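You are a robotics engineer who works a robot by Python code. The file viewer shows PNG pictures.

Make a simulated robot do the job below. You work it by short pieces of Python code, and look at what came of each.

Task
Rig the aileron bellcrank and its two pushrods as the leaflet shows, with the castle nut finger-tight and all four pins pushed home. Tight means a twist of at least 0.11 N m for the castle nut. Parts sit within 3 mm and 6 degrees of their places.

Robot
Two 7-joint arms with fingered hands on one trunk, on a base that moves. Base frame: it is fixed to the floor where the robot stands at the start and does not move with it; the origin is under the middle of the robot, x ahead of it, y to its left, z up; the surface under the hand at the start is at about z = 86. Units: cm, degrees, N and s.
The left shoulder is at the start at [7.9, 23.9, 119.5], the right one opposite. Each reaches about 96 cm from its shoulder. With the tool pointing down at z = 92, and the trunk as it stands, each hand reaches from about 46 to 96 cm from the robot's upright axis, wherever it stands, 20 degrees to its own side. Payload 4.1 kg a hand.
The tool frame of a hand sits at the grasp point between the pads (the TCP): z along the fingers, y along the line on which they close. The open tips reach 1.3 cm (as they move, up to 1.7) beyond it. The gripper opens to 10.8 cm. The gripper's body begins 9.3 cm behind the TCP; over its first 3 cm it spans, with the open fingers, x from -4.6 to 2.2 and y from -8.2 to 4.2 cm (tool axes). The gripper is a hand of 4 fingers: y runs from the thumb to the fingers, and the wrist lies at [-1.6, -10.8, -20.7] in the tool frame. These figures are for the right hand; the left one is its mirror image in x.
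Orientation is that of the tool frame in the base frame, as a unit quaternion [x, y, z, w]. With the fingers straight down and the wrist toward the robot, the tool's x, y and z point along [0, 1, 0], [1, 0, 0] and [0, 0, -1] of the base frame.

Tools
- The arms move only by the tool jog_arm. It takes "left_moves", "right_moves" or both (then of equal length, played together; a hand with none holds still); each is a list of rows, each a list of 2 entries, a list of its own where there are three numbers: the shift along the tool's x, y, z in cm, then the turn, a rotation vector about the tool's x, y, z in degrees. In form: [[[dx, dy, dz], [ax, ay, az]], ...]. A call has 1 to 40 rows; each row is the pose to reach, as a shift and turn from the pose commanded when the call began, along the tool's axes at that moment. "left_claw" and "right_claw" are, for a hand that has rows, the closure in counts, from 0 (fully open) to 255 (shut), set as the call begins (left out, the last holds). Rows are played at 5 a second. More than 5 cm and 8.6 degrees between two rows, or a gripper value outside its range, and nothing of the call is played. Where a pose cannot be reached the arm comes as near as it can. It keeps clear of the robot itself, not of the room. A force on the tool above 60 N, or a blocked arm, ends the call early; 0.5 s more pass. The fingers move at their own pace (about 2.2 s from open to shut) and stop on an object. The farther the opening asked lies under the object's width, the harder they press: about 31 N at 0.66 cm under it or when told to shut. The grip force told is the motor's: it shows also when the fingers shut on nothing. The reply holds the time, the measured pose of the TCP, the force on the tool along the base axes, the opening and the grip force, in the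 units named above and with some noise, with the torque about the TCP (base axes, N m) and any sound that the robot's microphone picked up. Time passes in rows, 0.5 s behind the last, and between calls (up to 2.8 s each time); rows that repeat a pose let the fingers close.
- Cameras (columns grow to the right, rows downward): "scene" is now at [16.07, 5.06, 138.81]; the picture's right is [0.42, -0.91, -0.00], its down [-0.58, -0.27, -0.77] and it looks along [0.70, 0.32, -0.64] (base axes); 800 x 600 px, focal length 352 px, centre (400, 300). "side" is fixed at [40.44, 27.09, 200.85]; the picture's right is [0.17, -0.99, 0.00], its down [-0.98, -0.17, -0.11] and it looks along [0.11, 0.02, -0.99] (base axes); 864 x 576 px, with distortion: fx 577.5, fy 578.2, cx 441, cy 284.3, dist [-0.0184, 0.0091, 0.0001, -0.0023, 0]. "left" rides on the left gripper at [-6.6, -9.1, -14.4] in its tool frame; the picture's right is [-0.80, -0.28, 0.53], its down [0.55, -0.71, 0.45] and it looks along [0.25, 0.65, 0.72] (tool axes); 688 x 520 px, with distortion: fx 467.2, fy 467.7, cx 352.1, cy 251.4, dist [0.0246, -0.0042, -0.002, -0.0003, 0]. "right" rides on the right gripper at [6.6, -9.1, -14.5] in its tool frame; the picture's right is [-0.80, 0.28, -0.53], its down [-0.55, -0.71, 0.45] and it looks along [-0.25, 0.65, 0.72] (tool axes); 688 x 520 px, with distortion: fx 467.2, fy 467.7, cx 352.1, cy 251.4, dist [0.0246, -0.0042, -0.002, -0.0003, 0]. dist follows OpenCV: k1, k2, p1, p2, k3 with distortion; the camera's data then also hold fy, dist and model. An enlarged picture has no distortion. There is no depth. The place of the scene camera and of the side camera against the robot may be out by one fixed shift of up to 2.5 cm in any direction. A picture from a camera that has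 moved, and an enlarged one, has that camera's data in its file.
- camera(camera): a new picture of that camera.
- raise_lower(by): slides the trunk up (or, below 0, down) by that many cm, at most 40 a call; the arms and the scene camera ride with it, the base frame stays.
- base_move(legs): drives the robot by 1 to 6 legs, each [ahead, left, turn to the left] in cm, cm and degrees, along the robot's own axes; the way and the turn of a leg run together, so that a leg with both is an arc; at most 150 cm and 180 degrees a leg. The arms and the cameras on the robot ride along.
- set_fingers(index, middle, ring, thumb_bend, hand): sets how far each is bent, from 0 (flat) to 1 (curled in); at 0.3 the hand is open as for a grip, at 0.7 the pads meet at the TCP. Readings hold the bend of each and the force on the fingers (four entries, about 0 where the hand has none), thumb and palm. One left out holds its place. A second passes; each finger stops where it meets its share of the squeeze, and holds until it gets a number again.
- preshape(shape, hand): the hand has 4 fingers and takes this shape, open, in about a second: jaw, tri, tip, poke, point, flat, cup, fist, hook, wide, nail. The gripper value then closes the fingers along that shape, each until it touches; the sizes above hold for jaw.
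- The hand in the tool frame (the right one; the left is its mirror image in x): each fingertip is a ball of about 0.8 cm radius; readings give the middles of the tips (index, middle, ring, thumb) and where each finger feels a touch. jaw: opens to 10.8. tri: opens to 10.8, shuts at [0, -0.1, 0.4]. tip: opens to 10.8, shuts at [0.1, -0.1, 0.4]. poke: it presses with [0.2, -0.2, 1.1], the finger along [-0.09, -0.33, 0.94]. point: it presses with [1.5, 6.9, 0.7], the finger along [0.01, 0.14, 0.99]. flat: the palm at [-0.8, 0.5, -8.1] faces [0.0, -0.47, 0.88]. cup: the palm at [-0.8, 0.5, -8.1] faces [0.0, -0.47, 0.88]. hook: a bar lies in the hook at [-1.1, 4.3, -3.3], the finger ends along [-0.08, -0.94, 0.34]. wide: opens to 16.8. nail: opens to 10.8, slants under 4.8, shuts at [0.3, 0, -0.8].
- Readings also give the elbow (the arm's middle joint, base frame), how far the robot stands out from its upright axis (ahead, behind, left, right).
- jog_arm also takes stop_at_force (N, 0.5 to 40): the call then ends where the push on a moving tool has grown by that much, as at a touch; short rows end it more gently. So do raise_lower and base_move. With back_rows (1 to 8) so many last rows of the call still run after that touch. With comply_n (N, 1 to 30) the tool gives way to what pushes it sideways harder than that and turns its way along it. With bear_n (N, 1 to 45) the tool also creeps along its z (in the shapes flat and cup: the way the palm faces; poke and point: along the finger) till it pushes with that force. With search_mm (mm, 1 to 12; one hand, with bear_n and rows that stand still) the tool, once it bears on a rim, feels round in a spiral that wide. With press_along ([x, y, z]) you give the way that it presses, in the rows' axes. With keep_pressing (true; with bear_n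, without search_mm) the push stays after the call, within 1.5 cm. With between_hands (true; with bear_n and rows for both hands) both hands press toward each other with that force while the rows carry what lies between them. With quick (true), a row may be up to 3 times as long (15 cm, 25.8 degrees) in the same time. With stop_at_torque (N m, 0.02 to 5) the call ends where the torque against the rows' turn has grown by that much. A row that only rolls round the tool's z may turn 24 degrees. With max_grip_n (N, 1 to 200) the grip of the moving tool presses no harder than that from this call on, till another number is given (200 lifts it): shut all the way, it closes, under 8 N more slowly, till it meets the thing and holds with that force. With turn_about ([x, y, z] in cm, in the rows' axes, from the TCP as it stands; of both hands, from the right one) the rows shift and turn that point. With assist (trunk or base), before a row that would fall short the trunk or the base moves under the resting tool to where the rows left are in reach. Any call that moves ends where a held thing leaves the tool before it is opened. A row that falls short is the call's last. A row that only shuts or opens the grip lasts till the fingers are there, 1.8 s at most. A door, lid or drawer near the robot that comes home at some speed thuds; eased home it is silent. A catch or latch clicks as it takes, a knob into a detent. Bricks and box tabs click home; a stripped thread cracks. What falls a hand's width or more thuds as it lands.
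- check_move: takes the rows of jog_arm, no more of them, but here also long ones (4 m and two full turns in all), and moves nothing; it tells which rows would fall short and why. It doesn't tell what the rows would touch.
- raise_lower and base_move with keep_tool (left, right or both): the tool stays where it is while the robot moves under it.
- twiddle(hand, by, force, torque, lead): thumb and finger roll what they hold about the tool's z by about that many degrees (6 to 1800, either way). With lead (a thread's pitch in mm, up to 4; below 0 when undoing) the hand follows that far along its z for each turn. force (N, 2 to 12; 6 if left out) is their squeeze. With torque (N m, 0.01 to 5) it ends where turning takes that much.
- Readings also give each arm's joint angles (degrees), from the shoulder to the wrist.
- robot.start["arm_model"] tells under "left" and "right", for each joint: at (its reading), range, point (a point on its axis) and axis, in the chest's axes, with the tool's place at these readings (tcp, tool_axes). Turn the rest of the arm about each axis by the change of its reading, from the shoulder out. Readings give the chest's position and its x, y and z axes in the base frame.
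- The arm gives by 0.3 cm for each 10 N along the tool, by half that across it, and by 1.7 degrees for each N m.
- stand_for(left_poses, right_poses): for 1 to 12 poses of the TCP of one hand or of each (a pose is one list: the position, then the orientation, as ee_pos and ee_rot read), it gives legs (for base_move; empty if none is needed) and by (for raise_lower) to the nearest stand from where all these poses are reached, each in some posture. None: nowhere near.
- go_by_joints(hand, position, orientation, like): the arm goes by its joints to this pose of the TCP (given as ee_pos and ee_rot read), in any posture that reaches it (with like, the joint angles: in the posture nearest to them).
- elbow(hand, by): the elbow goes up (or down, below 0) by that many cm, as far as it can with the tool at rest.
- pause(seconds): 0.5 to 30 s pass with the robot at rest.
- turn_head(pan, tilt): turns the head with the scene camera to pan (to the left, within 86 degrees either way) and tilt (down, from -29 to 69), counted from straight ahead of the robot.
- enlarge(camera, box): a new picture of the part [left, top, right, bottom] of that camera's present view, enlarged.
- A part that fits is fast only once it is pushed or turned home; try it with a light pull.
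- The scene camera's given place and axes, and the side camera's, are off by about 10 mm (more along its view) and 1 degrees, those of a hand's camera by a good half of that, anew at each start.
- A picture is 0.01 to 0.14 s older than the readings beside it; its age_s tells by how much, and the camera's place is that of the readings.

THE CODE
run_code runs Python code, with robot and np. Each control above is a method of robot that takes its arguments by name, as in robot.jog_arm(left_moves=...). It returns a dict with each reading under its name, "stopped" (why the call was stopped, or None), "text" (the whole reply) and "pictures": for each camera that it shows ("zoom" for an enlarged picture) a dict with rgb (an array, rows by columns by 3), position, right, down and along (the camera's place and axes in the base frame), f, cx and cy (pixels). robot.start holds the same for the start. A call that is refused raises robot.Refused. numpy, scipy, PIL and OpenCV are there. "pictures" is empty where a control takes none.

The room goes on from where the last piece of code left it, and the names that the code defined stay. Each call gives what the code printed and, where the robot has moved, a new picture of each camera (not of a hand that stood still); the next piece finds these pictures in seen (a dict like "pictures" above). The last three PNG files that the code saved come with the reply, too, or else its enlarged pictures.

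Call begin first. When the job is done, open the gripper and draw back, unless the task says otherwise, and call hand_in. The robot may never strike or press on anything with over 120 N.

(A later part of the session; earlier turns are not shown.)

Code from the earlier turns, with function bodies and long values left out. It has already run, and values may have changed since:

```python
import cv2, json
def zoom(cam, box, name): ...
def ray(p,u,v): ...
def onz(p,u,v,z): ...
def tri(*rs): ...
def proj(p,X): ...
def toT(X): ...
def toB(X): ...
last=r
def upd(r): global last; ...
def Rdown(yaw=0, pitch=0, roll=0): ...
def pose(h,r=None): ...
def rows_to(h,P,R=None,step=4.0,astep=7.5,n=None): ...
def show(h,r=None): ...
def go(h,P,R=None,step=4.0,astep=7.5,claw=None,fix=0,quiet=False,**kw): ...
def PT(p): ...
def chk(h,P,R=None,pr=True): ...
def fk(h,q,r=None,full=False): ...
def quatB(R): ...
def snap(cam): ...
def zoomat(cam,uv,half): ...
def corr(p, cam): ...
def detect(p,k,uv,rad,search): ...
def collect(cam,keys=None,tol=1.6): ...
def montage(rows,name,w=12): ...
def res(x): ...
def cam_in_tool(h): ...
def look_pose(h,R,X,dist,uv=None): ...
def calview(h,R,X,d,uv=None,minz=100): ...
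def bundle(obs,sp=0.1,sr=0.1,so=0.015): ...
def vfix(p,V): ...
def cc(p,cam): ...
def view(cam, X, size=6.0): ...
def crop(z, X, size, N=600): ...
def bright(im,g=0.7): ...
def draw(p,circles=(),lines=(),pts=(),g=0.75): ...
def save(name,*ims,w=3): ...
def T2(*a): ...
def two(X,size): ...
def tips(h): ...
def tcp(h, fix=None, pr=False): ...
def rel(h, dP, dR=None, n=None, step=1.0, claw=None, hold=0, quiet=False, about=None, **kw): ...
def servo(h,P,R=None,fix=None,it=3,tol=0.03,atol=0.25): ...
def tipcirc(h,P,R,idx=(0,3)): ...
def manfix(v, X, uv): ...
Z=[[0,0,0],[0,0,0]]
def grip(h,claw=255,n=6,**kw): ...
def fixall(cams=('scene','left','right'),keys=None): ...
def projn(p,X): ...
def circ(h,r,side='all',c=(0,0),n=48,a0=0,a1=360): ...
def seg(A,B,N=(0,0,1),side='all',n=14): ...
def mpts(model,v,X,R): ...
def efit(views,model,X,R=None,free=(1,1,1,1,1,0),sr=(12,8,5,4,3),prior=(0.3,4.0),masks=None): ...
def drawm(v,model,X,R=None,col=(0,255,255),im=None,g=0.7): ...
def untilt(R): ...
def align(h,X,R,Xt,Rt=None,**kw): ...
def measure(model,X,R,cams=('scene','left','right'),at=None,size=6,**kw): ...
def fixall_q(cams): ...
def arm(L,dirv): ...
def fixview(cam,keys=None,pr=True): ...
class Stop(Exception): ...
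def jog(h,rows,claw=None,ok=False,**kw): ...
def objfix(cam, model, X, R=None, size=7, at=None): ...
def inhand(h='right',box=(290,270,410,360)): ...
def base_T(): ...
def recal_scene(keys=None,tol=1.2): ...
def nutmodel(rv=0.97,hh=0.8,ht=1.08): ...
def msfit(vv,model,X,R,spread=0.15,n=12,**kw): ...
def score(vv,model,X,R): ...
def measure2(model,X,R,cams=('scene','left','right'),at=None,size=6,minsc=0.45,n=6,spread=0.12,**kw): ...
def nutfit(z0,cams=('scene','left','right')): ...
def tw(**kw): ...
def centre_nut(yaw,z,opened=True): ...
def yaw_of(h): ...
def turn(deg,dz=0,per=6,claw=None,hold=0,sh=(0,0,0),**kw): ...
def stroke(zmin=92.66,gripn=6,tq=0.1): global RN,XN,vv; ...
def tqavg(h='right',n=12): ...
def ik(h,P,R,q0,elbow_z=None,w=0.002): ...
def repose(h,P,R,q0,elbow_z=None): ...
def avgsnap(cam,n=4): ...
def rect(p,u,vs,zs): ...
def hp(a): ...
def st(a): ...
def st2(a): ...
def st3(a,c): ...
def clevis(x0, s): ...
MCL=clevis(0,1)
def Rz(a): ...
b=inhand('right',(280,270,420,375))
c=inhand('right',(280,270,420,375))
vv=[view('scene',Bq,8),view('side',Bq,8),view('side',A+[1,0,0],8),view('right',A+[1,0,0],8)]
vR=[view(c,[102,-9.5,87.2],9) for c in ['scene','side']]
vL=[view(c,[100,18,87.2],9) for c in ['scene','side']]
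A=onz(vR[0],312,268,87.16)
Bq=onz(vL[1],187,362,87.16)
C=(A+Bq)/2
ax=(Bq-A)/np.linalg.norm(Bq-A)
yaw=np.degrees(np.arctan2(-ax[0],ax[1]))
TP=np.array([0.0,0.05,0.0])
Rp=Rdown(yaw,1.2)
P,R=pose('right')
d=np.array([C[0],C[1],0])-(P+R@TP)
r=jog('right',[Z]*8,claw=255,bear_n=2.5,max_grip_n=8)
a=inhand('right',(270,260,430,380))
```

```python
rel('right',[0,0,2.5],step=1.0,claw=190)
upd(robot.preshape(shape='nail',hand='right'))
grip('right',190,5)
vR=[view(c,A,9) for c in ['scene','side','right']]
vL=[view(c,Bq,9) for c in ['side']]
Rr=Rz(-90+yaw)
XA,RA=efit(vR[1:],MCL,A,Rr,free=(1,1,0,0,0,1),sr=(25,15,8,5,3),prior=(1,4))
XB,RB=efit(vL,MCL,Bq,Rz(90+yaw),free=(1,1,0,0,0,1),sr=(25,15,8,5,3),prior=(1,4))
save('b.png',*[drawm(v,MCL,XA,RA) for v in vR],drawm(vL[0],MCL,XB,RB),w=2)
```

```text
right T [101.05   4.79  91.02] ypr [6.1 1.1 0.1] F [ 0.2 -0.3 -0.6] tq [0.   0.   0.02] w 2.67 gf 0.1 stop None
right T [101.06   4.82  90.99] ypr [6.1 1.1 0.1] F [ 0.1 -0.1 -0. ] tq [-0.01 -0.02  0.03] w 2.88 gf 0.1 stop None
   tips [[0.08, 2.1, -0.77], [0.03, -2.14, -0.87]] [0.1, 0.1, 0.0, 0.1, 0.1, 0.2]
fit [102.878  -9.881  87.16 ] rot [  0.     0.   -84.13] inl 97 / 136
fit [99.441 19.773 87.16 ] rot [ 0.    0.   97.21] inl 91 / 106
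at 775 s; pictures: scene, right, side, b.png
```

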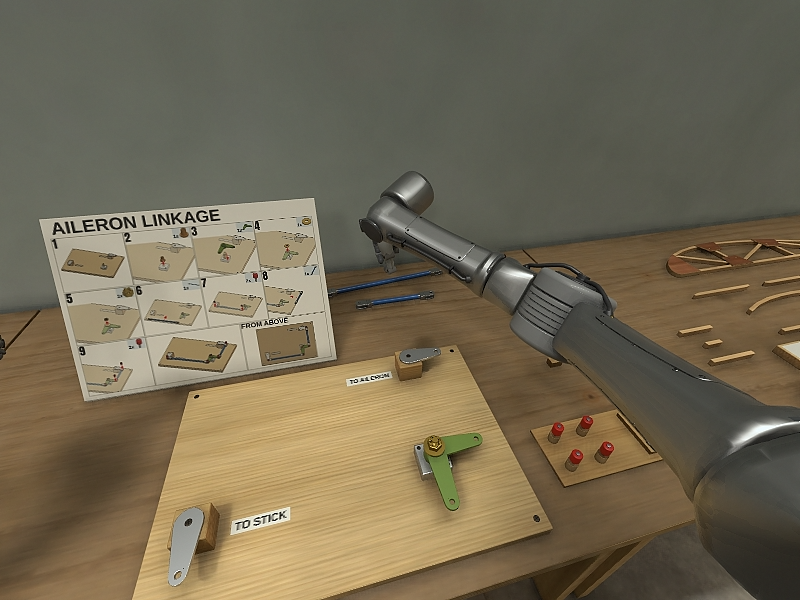

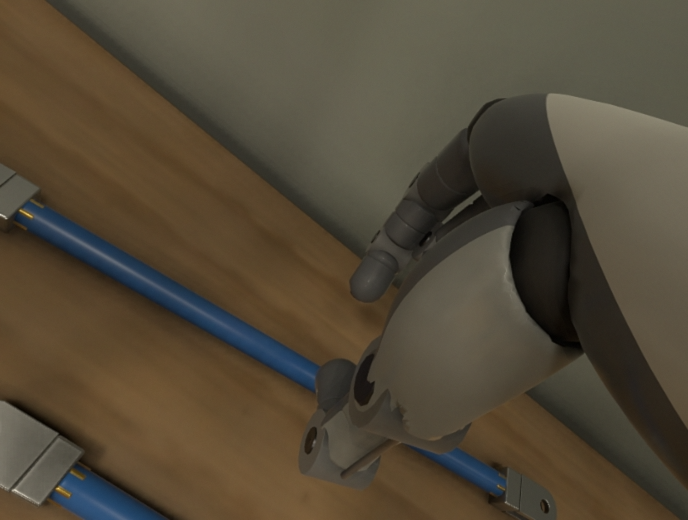

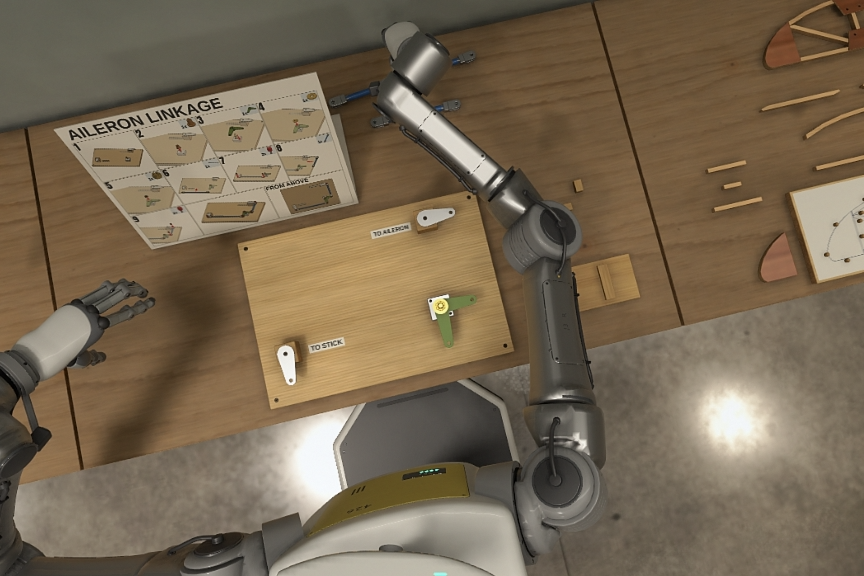

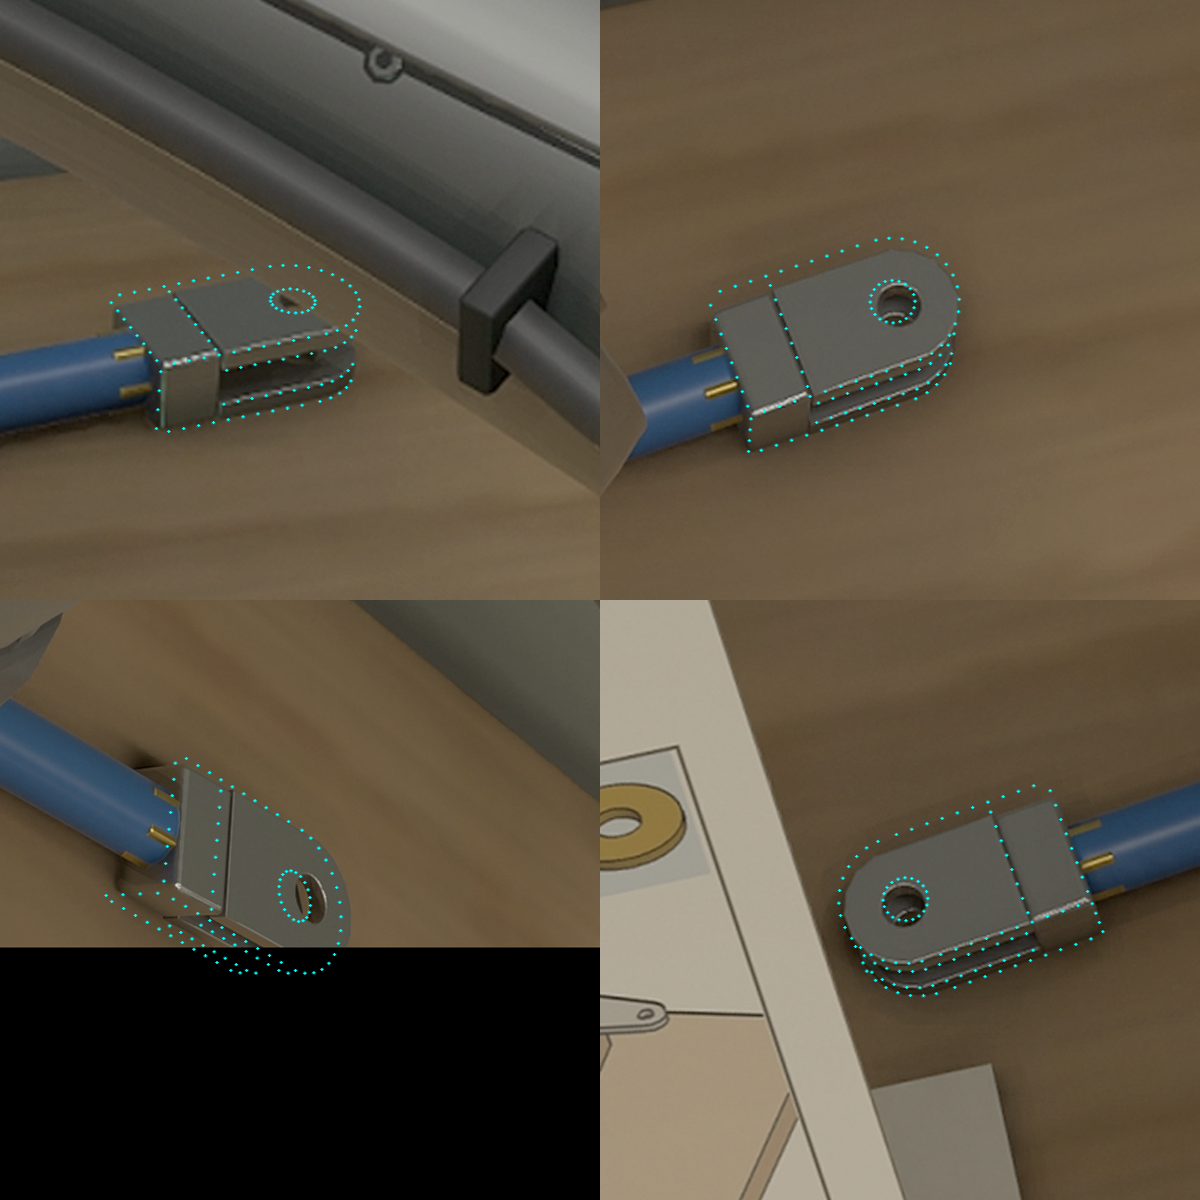

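```python
NP=np.array([0.27,0.05,0.0])
Rp=Rdown(yaw,1.0)
go('right',[C[0],C[1],88.0]-Rp@NP,Rp,step=1.0,astep=4)
P,R=pose('right'); d=np.array([C[0],C[1],0])-(P+R@NP); d[2]=-2.4
r=rel('right',d*[0.7,0.7,1]+[0,0.25,0],step=0.3,stop_at_force=2)
r=jog('right',[Z]*4,bear_n=3); show('right'); print(r['right_finger forces'])
r=jog('right',[Z]*8,claw=255,bear_n=3,max_grip_n=6); show('right'); print(r['right_finger forces'],tips('right')[[0,3]])
P,R=pose('right'); print('off-centre',(P+R@NP-C)@ax)
ims=[]
for k in range(3):
    r=rel('right',[0,0,1.0],n=4,hold=2); print(r['right_finger forces'],tips('right')[[0,3]].tolist())
    ims.append(bright(snap('right')['rgb'],.7))
save('a.png',*ims)
```

```text
right T [101.16   4.82  87.98] ypr [ 6.6  0.8 -0. ] F [0.8 0.4 0.1] tq [ 0.01 -0.03  0.01] w 2.88 gf 0.1 stop None
right T [101.2    4.73  86.1 ] ypr [6.6 0.7 0. ] F [ 0.6 -0.1  1.6] tq [-0.02 -0.06  0.03] w 2.77 gf 0.0 stop stopped in row 9 (right hand): the force on the tool changed by as much as was asked; the commanded pose now lies on the row's line, as far along as the tool got
right T [101.21   4.75  86.06] ypr [6.6 0.7 0. ] F [-0.4 -0.4  2.6] tq [-0.   -0.08  0.  ] w 2.87 gf 0.1 stop None
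[2.7, 0.0, 0.1, 0.0, 0.0, 0.0]
right T [101.23   4.74  86.08] ypr [6.6 0.7 0. ] F [-0.4 -0.2  2.4] tq [-0.    0.02  0.01] w 0.88 gf 5.5 stop None
[4.7, 0.1, 0.1, 0.0, 5.8, 0.0] [[ 0.32  1.06 -0.79]
 [ 0.25 -1.1  -0.94]]
off-centre 0.06897368066469904
right T [101.25   4.78  86.97] ypr [6.6 0.7 0. ] F [ 0.2  0.1 -1.1] tq [-0.01 -0.04  0.  ] w 0.91 gf 5.6 stop None
[3.4, 0.1, 0.0, 0.0, 3.4, 0.0] [[0.32, 1.06, -0.79], [0.25, -1.1, -0.94]]
right T [101.11   4.85  88.05] ypr [6.4 0.8 0.1] F [-0.3  0.1 -0.9] tq [-0.   -0.01  0.  ] w 0.83 gf 6.1 stop None
[3.5, 0.1, 0.0, 0.0, 3.6, 0.1] [[0.32, 1.06, -0.79], [0.22, -1.14, -1.02]]
right T [101.22   4.66  88.8 ] ypr [6.4 0.8 0.1] F [-0.2 -0.2 -0.6] tq [0.03 0.03 0.01] w 0.78 gf 5.7 stop None
[3.3, 0.1, 0.1, 0.0, 3.4, 0.1] [[0.32, 1.06, -0.79], [0.22, -1.14, -1.02]]
at 787 s; pictures: scene, right, side
```

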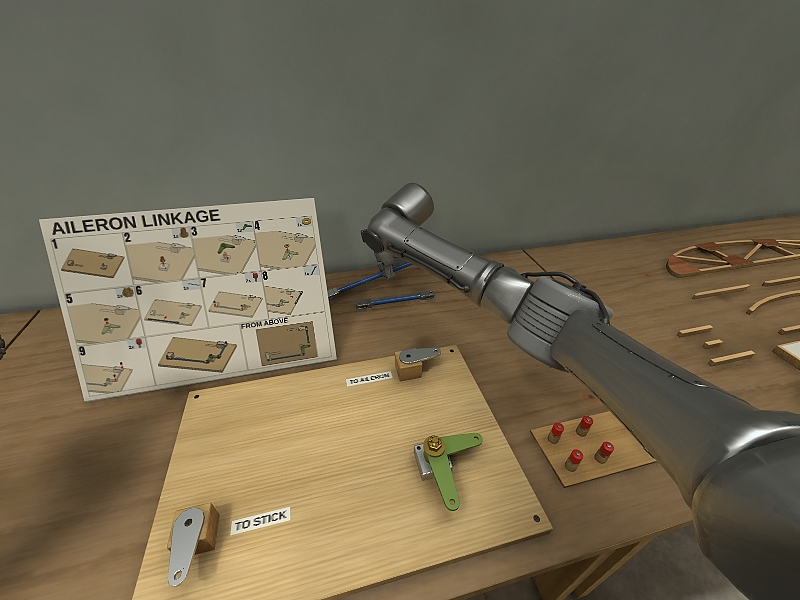

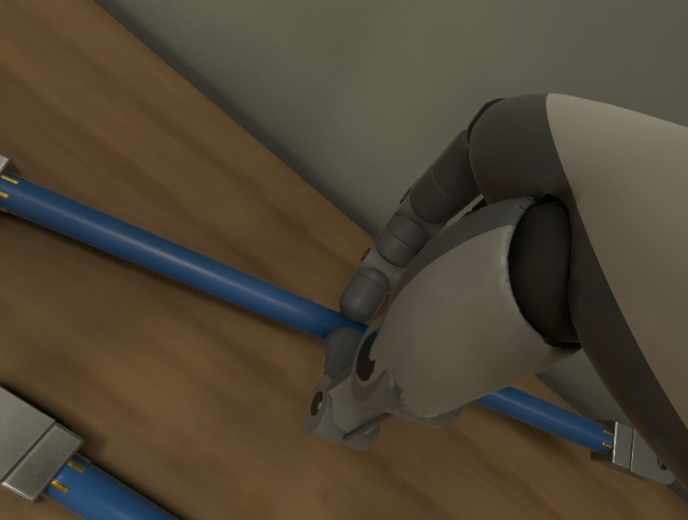

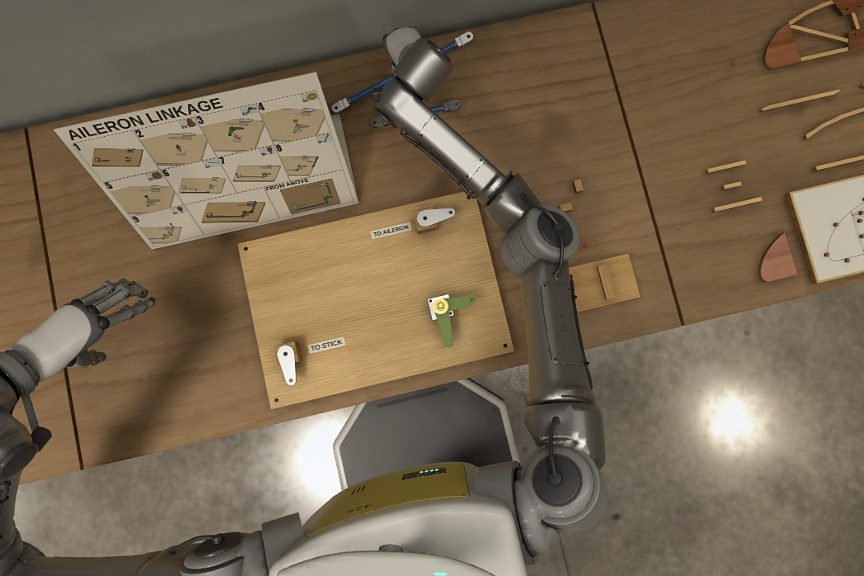

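```python
vL=[view(c,[98,18.5,87.5],10) for c in ['scene','side']]
vR=[view(c,[104.5,-9,92],10) for c in ['side','right']]
save('b.png',*vL,*vR,w=2)
save('a.png',*[cv2.resize(i,(516,390)) for i in ims])
```

```text
at 787 s; pictures: b.png, a.png
```

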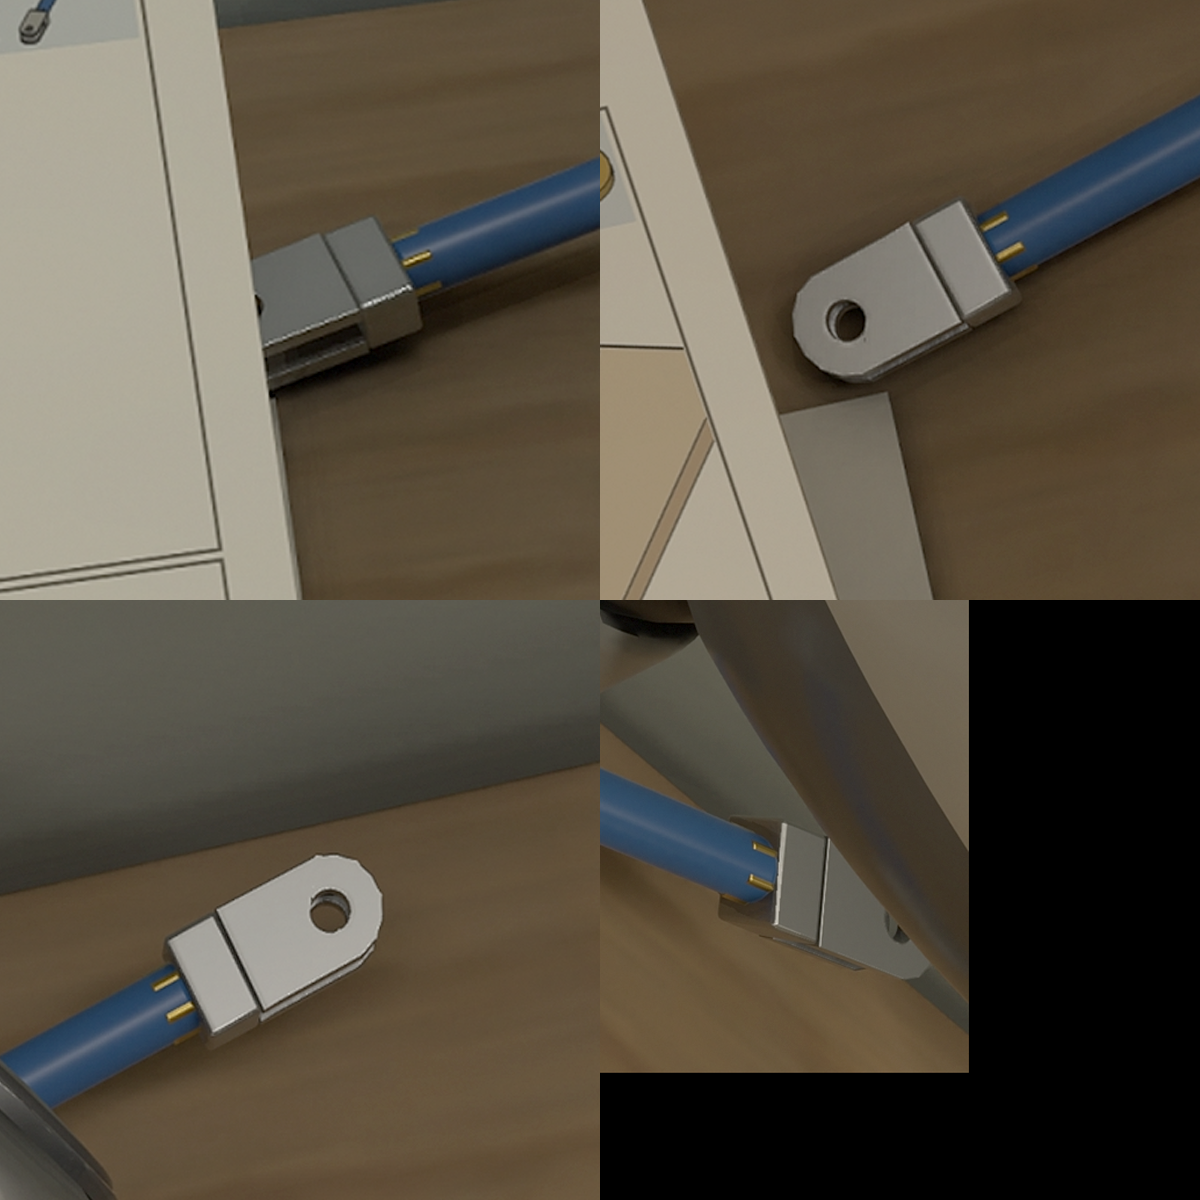

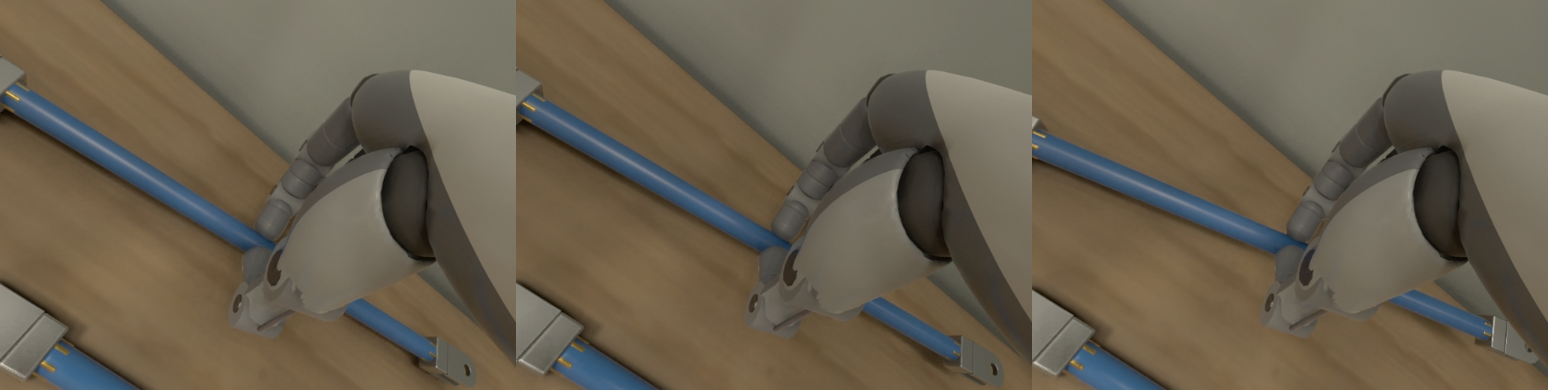

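```python
rel('right',[0.7,-3,-0.2],step=0.5)
rel('right',[-1.2,-9,-1.2],step=0.6)
r=rel('right',[0,0,-1.8],step=0.3,stop_at_force=1.5)
grip('right',190,4)
rel('right',[0,0,4],step=1.2)
```

```text
right T [101.93   1.89  88.51] ypr [ 6.6  0.8 -0. ] F [-0.3 -0.2 -1.3] tq [ 0.01 -0.01 -0.01] w 0.78 gf 6.1 stop None
right T [100.68  -7.36  87.36] ypr [ 6.5  0.8 -0. ] F [-0.2  0.1 -1.3] tq [ 0.01 -0.04  0.03] w 0.51 gf 6.0 stop None
right T [100.89  -7.21  86.45] ypr [ 6.5  0.8 -0. ] F [-0.6 -0.1 -1. ] tq [0.02 0.01 0.02] w 0.55 gf 6.4 stop stopped in row 5 (right hand): the force on the tool changed by as much as was asked; the commanded pose now lies on the row's line, as far along as the tool got
right T [100.89  -7.2   86.47] ypr [ 6.5  0.8 -0. ] F [-0.  -0.1 -0.1] tq [ 0.02 -0.01 -0.01] w 2.82 gf 0.1 stop None
   tips [[0.04, 2.2, -0.76], [0.06, -2.19, -0.89]] [0.0, 0.0, 0.1, 0.0, 0.0, 0.0]
right T [100.6   -7.12  90.68] ypr [ 6.6  0.8 -0. ] F [-0.2 -0.6  0.4] tq [-0.03 -0.01 -0.03] w 2.82 gf 0.0 stop None
at 797 s; pictures: scene, right, side
```

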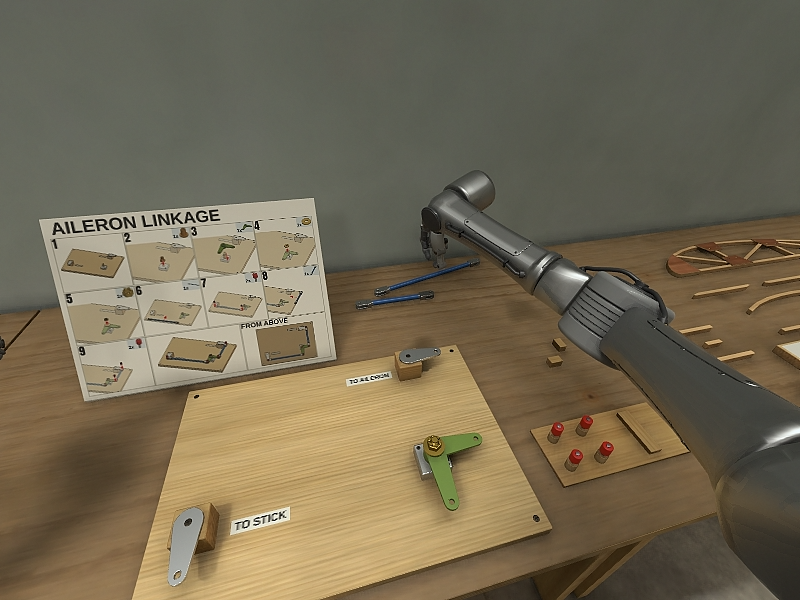

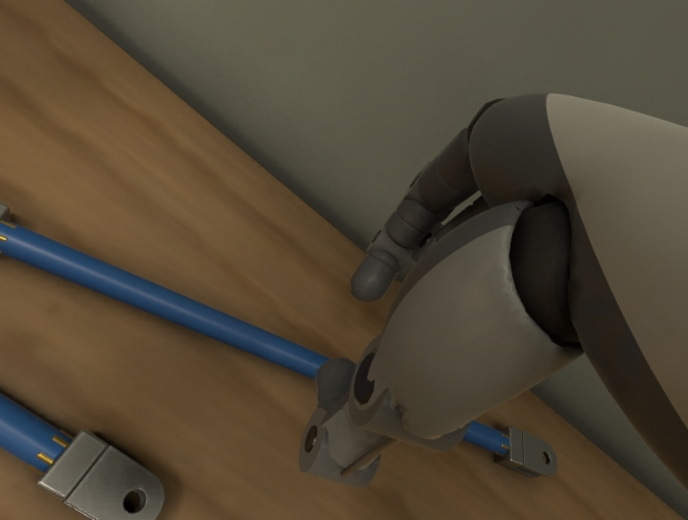

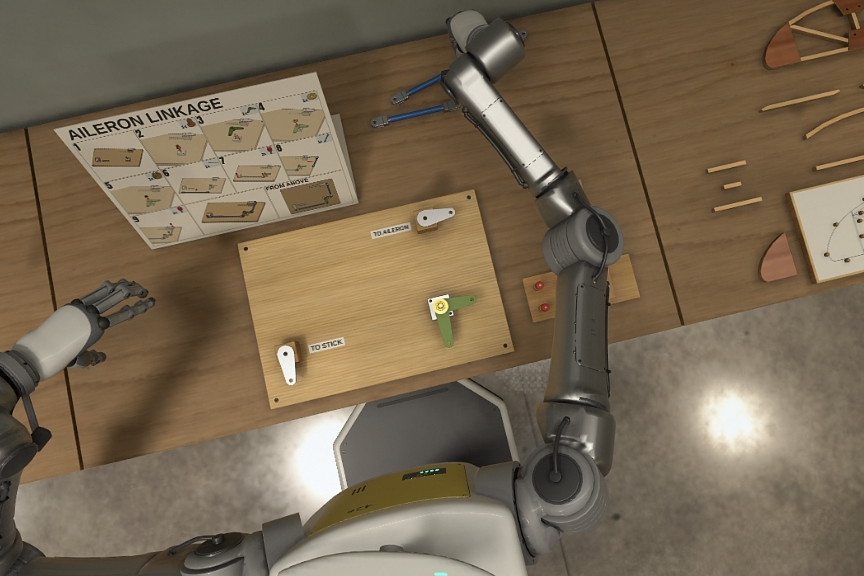

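```python
def clevis2(w=0.9,H=1.2,ch=0.3,d1=1.62,d2=2.58,rh=0.335):
    M=[circ(0,rh,n=20),circ(0,w,n=16,a0=-85,a1=85)]
    for h in (-ch,-(H-ch),-H): M.append(circ(h,w,'front',n=16,a0=-85,a1=85))
    for y in (1,-1):
        M.append(seg([0,y*w,0],[-d2,y*w,0],n=10))
        M.append(seg([0,y*w,-H],[-d2,y*w,-H],[0,y,0],'front',n=10))
        for h in (-ch,-(H-ch)): M.append(seg([0,y*w,h],[-d1,y*w,h],[0,y,0],'front',n=7))
        M.append(seg([-d2,y*w,0],[-d2,y*w,-H],[0,y,0],'front',n=4))
    M.append(seg([-d2,w,0],[-d2,-w,0],n=8)); M.append(seg([-d1,w,0],[-d1,-w,0],n=8))
    return M
MCL=clevis2()
go('right',[99,-4,92],Rdown(10),step=1.5,astep=4)
vR=[view(c,[104.3,-21.5,87.16],9) for c in ['scene','right']]
vL=[view(c,[97.3,7.5,87.16],9) for c in ['scene','side','right']]
save('b.png',*vR,*vL)
```

```text
right T [98.94 -4.04 92.09] ypr [ 9.5 -0.  -0.3] F [ 0.5  0.1 -0.1] tq [ 0.02 -0.02  0.02] w 2.82 gf 0.1 stop None
at 798 s; pictures: scene, right, side, b.png
```

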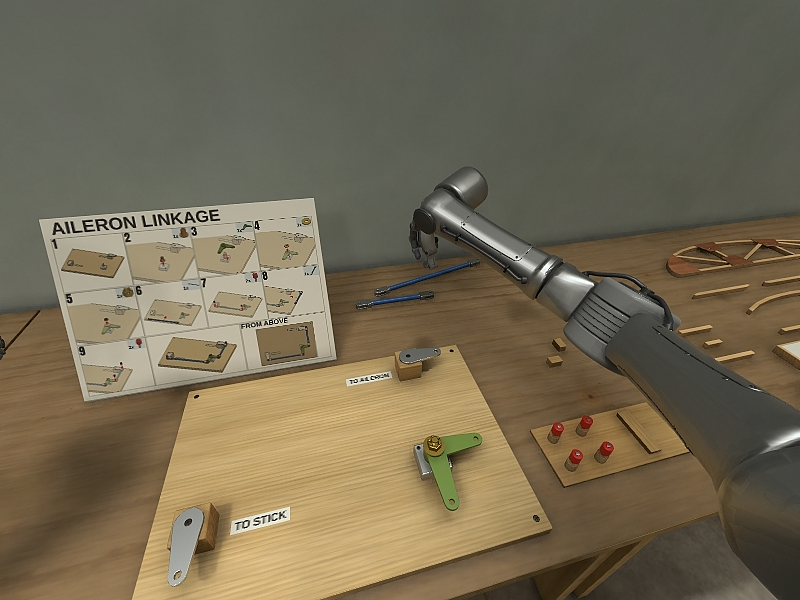

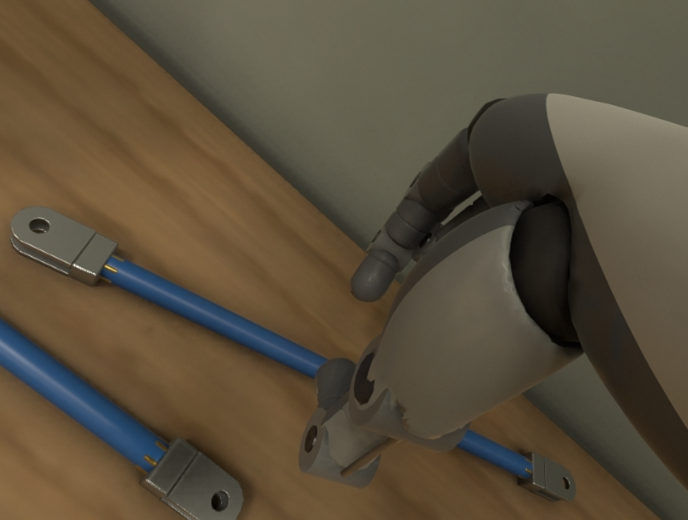

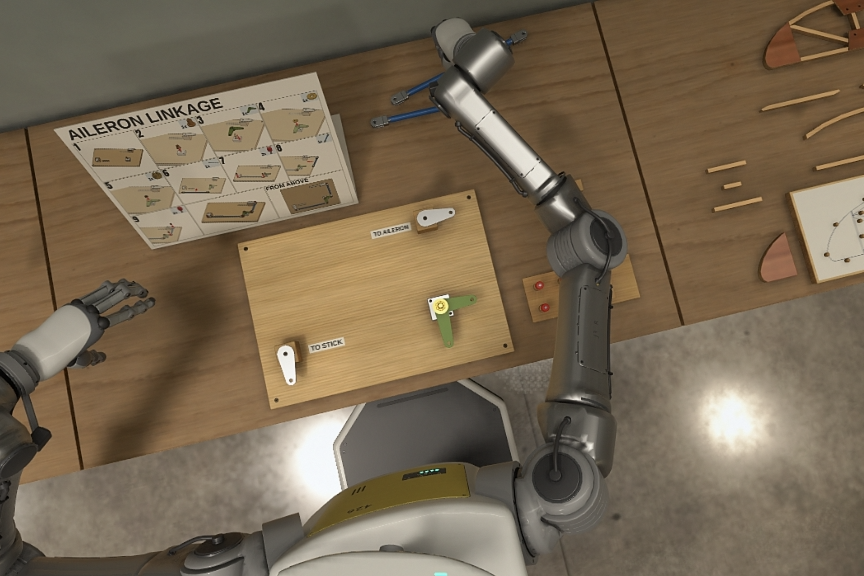

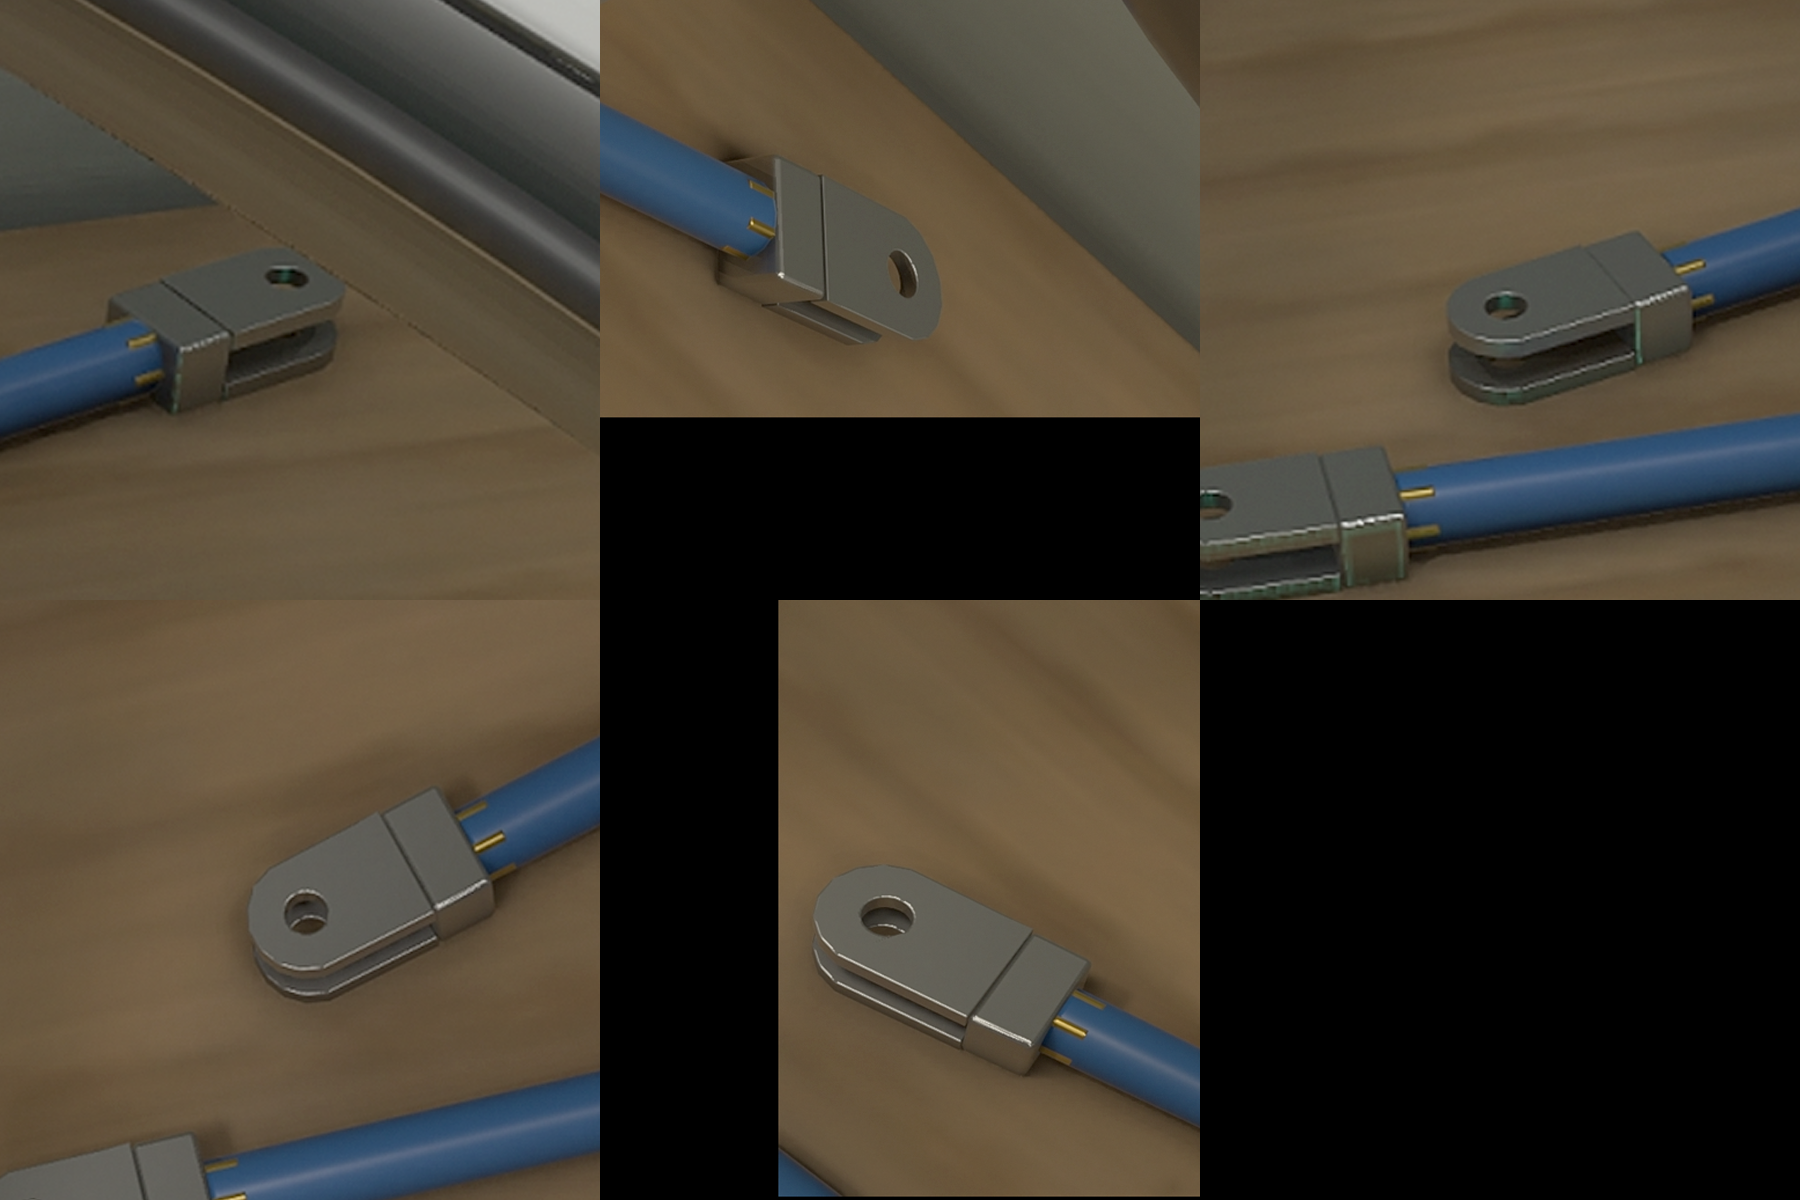

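```python
A=onz(vR[0],286,276,87.16); Bq=T2(vL[0],(305,305),vL[1],(305,312),vL[2],(287,315)); print(A,Bq,np.linalg.norm(A-Bq))
C=(A+Bq)/2; ax=(Bq-A)*[1,1,0]; ax/=np.linalg.norm(ax); yaw=np.degrees(np.arctan2(-ax[0],ax[1])); print(C,yaw)
def nailpick(G,yaw,zs,claw=200,force=6,h='right'):
    NP=np.array([0.27 if h=='right' else -0.27,0.05,0.0]); Rp=Rdown(yaw,1.0)
    go(h,[G[0],G[1],zs+2.0]-Rp@NP,Rp,step=1.0,astep=4,claw=claw)
    P,R=pose(h); d=np.array([G[0],G[1],0])-(P+R@NP); d[2]=-2.4
    r=rel(h,d*[0.7,0.7,1]+[0,0.25,0],step=0.3,stop_at_force=2)
    r=jog(h,[Z]*4,bear_n=3); show(h); print(r[h+'_finger forces'])
    r=jog(h,[Z]*8,claw=255,bear_n=3,max_grip_n=force); show(h); print(r[h+'_finger forces'],tips(h)[[0,3]].tolist())
nailpick(C+ax*4.5,yaw,86.05)
r=rel('right',[0,0,2.6],n=8,hold=2); print(r['right_finger forces'],tips('right')[[0,3]].tolist())
```

```text
[97.035  7.447 87.211] [0.029 0.035 0.063]
[104.982 -21.582  87.16 ] [97.035  7.447 87.211] 30.0976005227422
[101.009  -7.067  87.185] 15.310240104656753
right T [99.93 -2.96 87.95] ypr [15.7  1.3  0.4] F [-0.1  0.  -0.3] tq [-0.02  0.01 -0.01] w 2.44 gf 0.0 stop None
right T [99.98 -2.8  86.09] ypr [15.6  1.3  0.4] F [ 0.5 -0.6  1.4] tq [ 0.01 -0.04 -0.01] w 2.36 gf 0.0 stop stopped in row 9 (right hand): the force on the tool changed by as much as was asked; the commanded pose now lies on the row's line, as far along as the tool got
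right T [99.95 -2.79 86.12] ypr [15.6  1.3  0.3] F [-0.1 -0.2  2.9] tq [ 0.05 -0.02 -0.03] w 2.34 gf 0.1 stop None
[3.4, 0.1, 0.0, 0.1, 0.0, 0.0]
right T [100.06  -2.82  86.01] ypr [15.7  1.3  0.4] F [-0.1 -0.6  2.2] tq [ 0.04  0.   -0.03] w 0.78 gf 6.2 stop None
[5.1, 0.0, 0.1, 0.0, 5.4, 0.0] [[0.36, 0.95, -0.79], [0.22, -1.3, -0.91]]
right T [100.    -2.89  88.57] ypr [15.7  1.4  0.3] F [ 0.  -0.2 -1.2] tq [ 0.03 -0.    0.  ] w 0.66 gf 6.1 stop None
[4.5, 0.0, 0.1, 0.0, 4.9, 0.1] [[0.36, 0.95, -0.79], [0.28, -1.2, -0.89]]
at 807 s; pictures: scene, right, side
```

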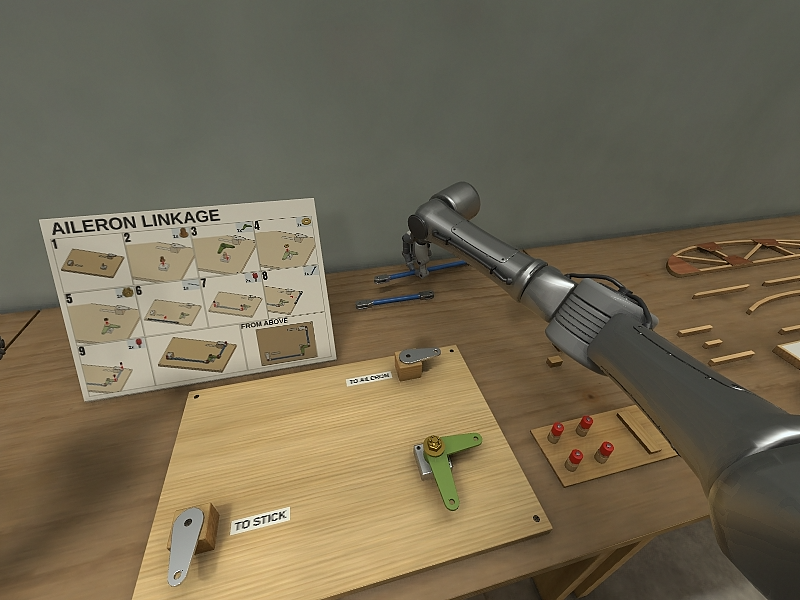

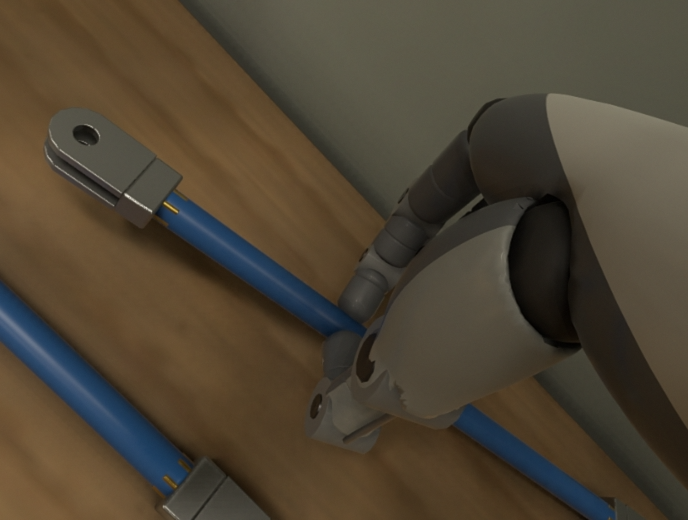

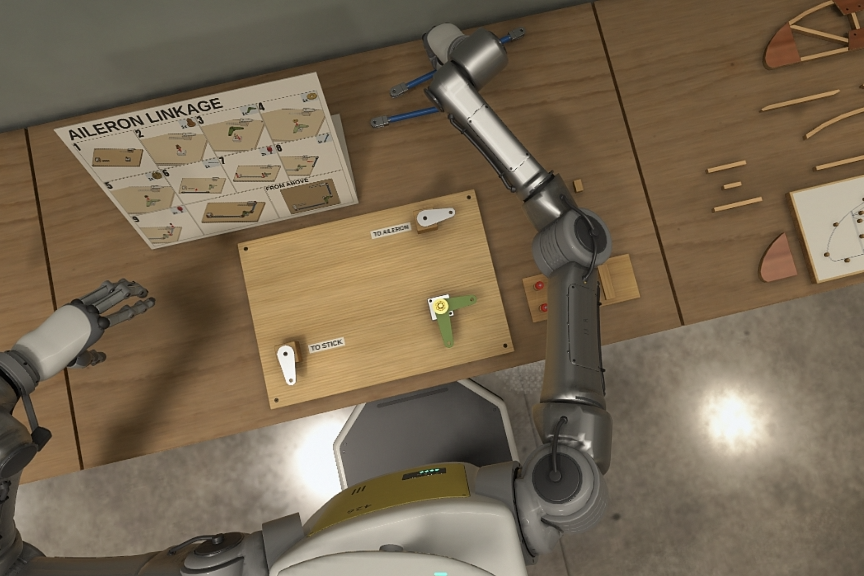

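```python
rel('right',[-4,-5,0.1],[0,0,6],step=0.6); print(last['right_finger forces'])
rel('right',[-9,-2.5,0.0],[0,0,8],step=0.6); print(last['right_finger forces'])
```

```text
right T [95.84 -7.97 88.43] ypr [21.7  1.   0.6] F [ 0.9  0.1 -0.2] tq [ 0.    0.   -0.01] w 0.65 gf 5.4 stop None
[4.2, 0.0, 0.1, 0.0, 4.1, 0.1]
right T [ 86.9  -10.41  88.62] ypr [29.8  1.   0.5] F [ 0.7  0.4 -0.6] tq [0.04 0.01 0.  ] w 0.59 gf 5.9 stop None
[4.2, 0.0, 0.1, 0.1, 4.2, 0.1]
at 813 s; pictures: scene, right, side
```

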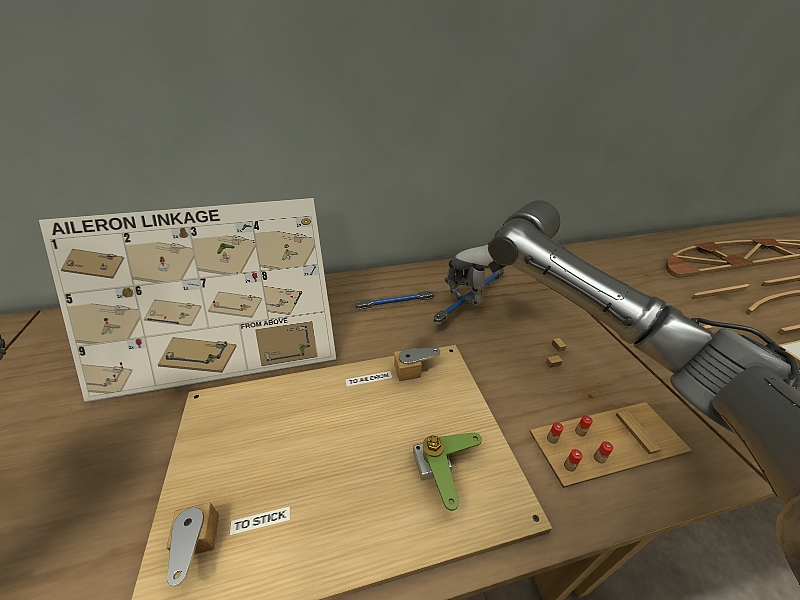

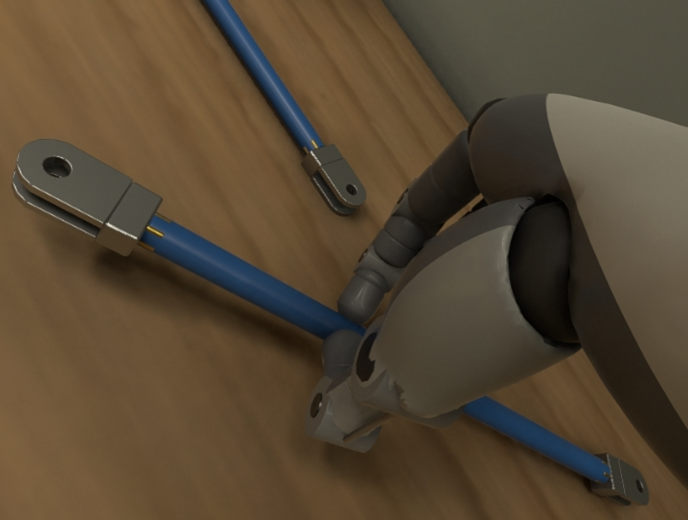

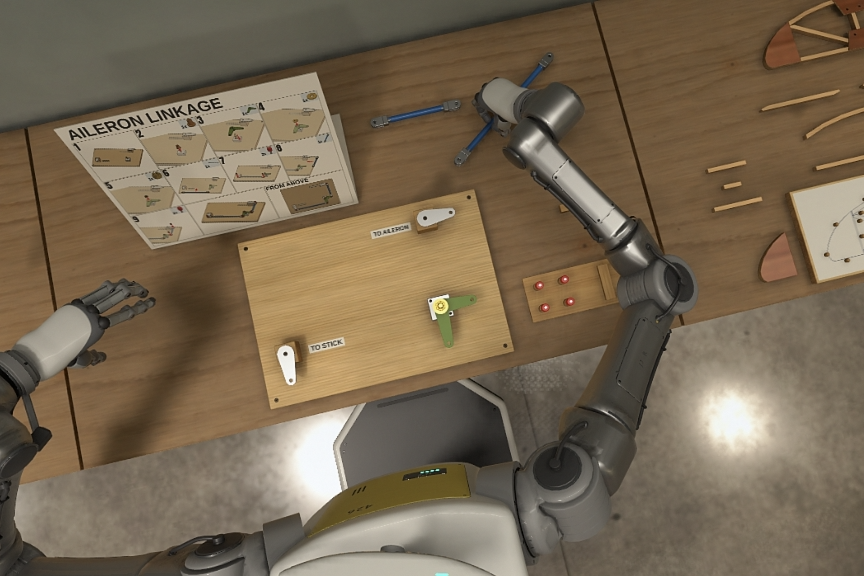

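```python
rel('right',[-7.5,0.3,0.0],[0,0,8],step=0.6); print(last['right_finger forces'])
vL=[view(c,[73,-2,90.5],10) for c in ['scene','side','right']]
save('b.png',*vL)
```

```text
right T [ 79.47 -10.1   88.48] ypr [37.9  1.1  0.4] F [ 0.3 -0.1 -0.3] tq [0.03 0.01 0.02] w 0.59 gf 6.1 stop None
[4.4, 0.0, 0.0, 0.0, 4.2, 0.0]
at 816 s; pictures: scene, right, side, b.png
```

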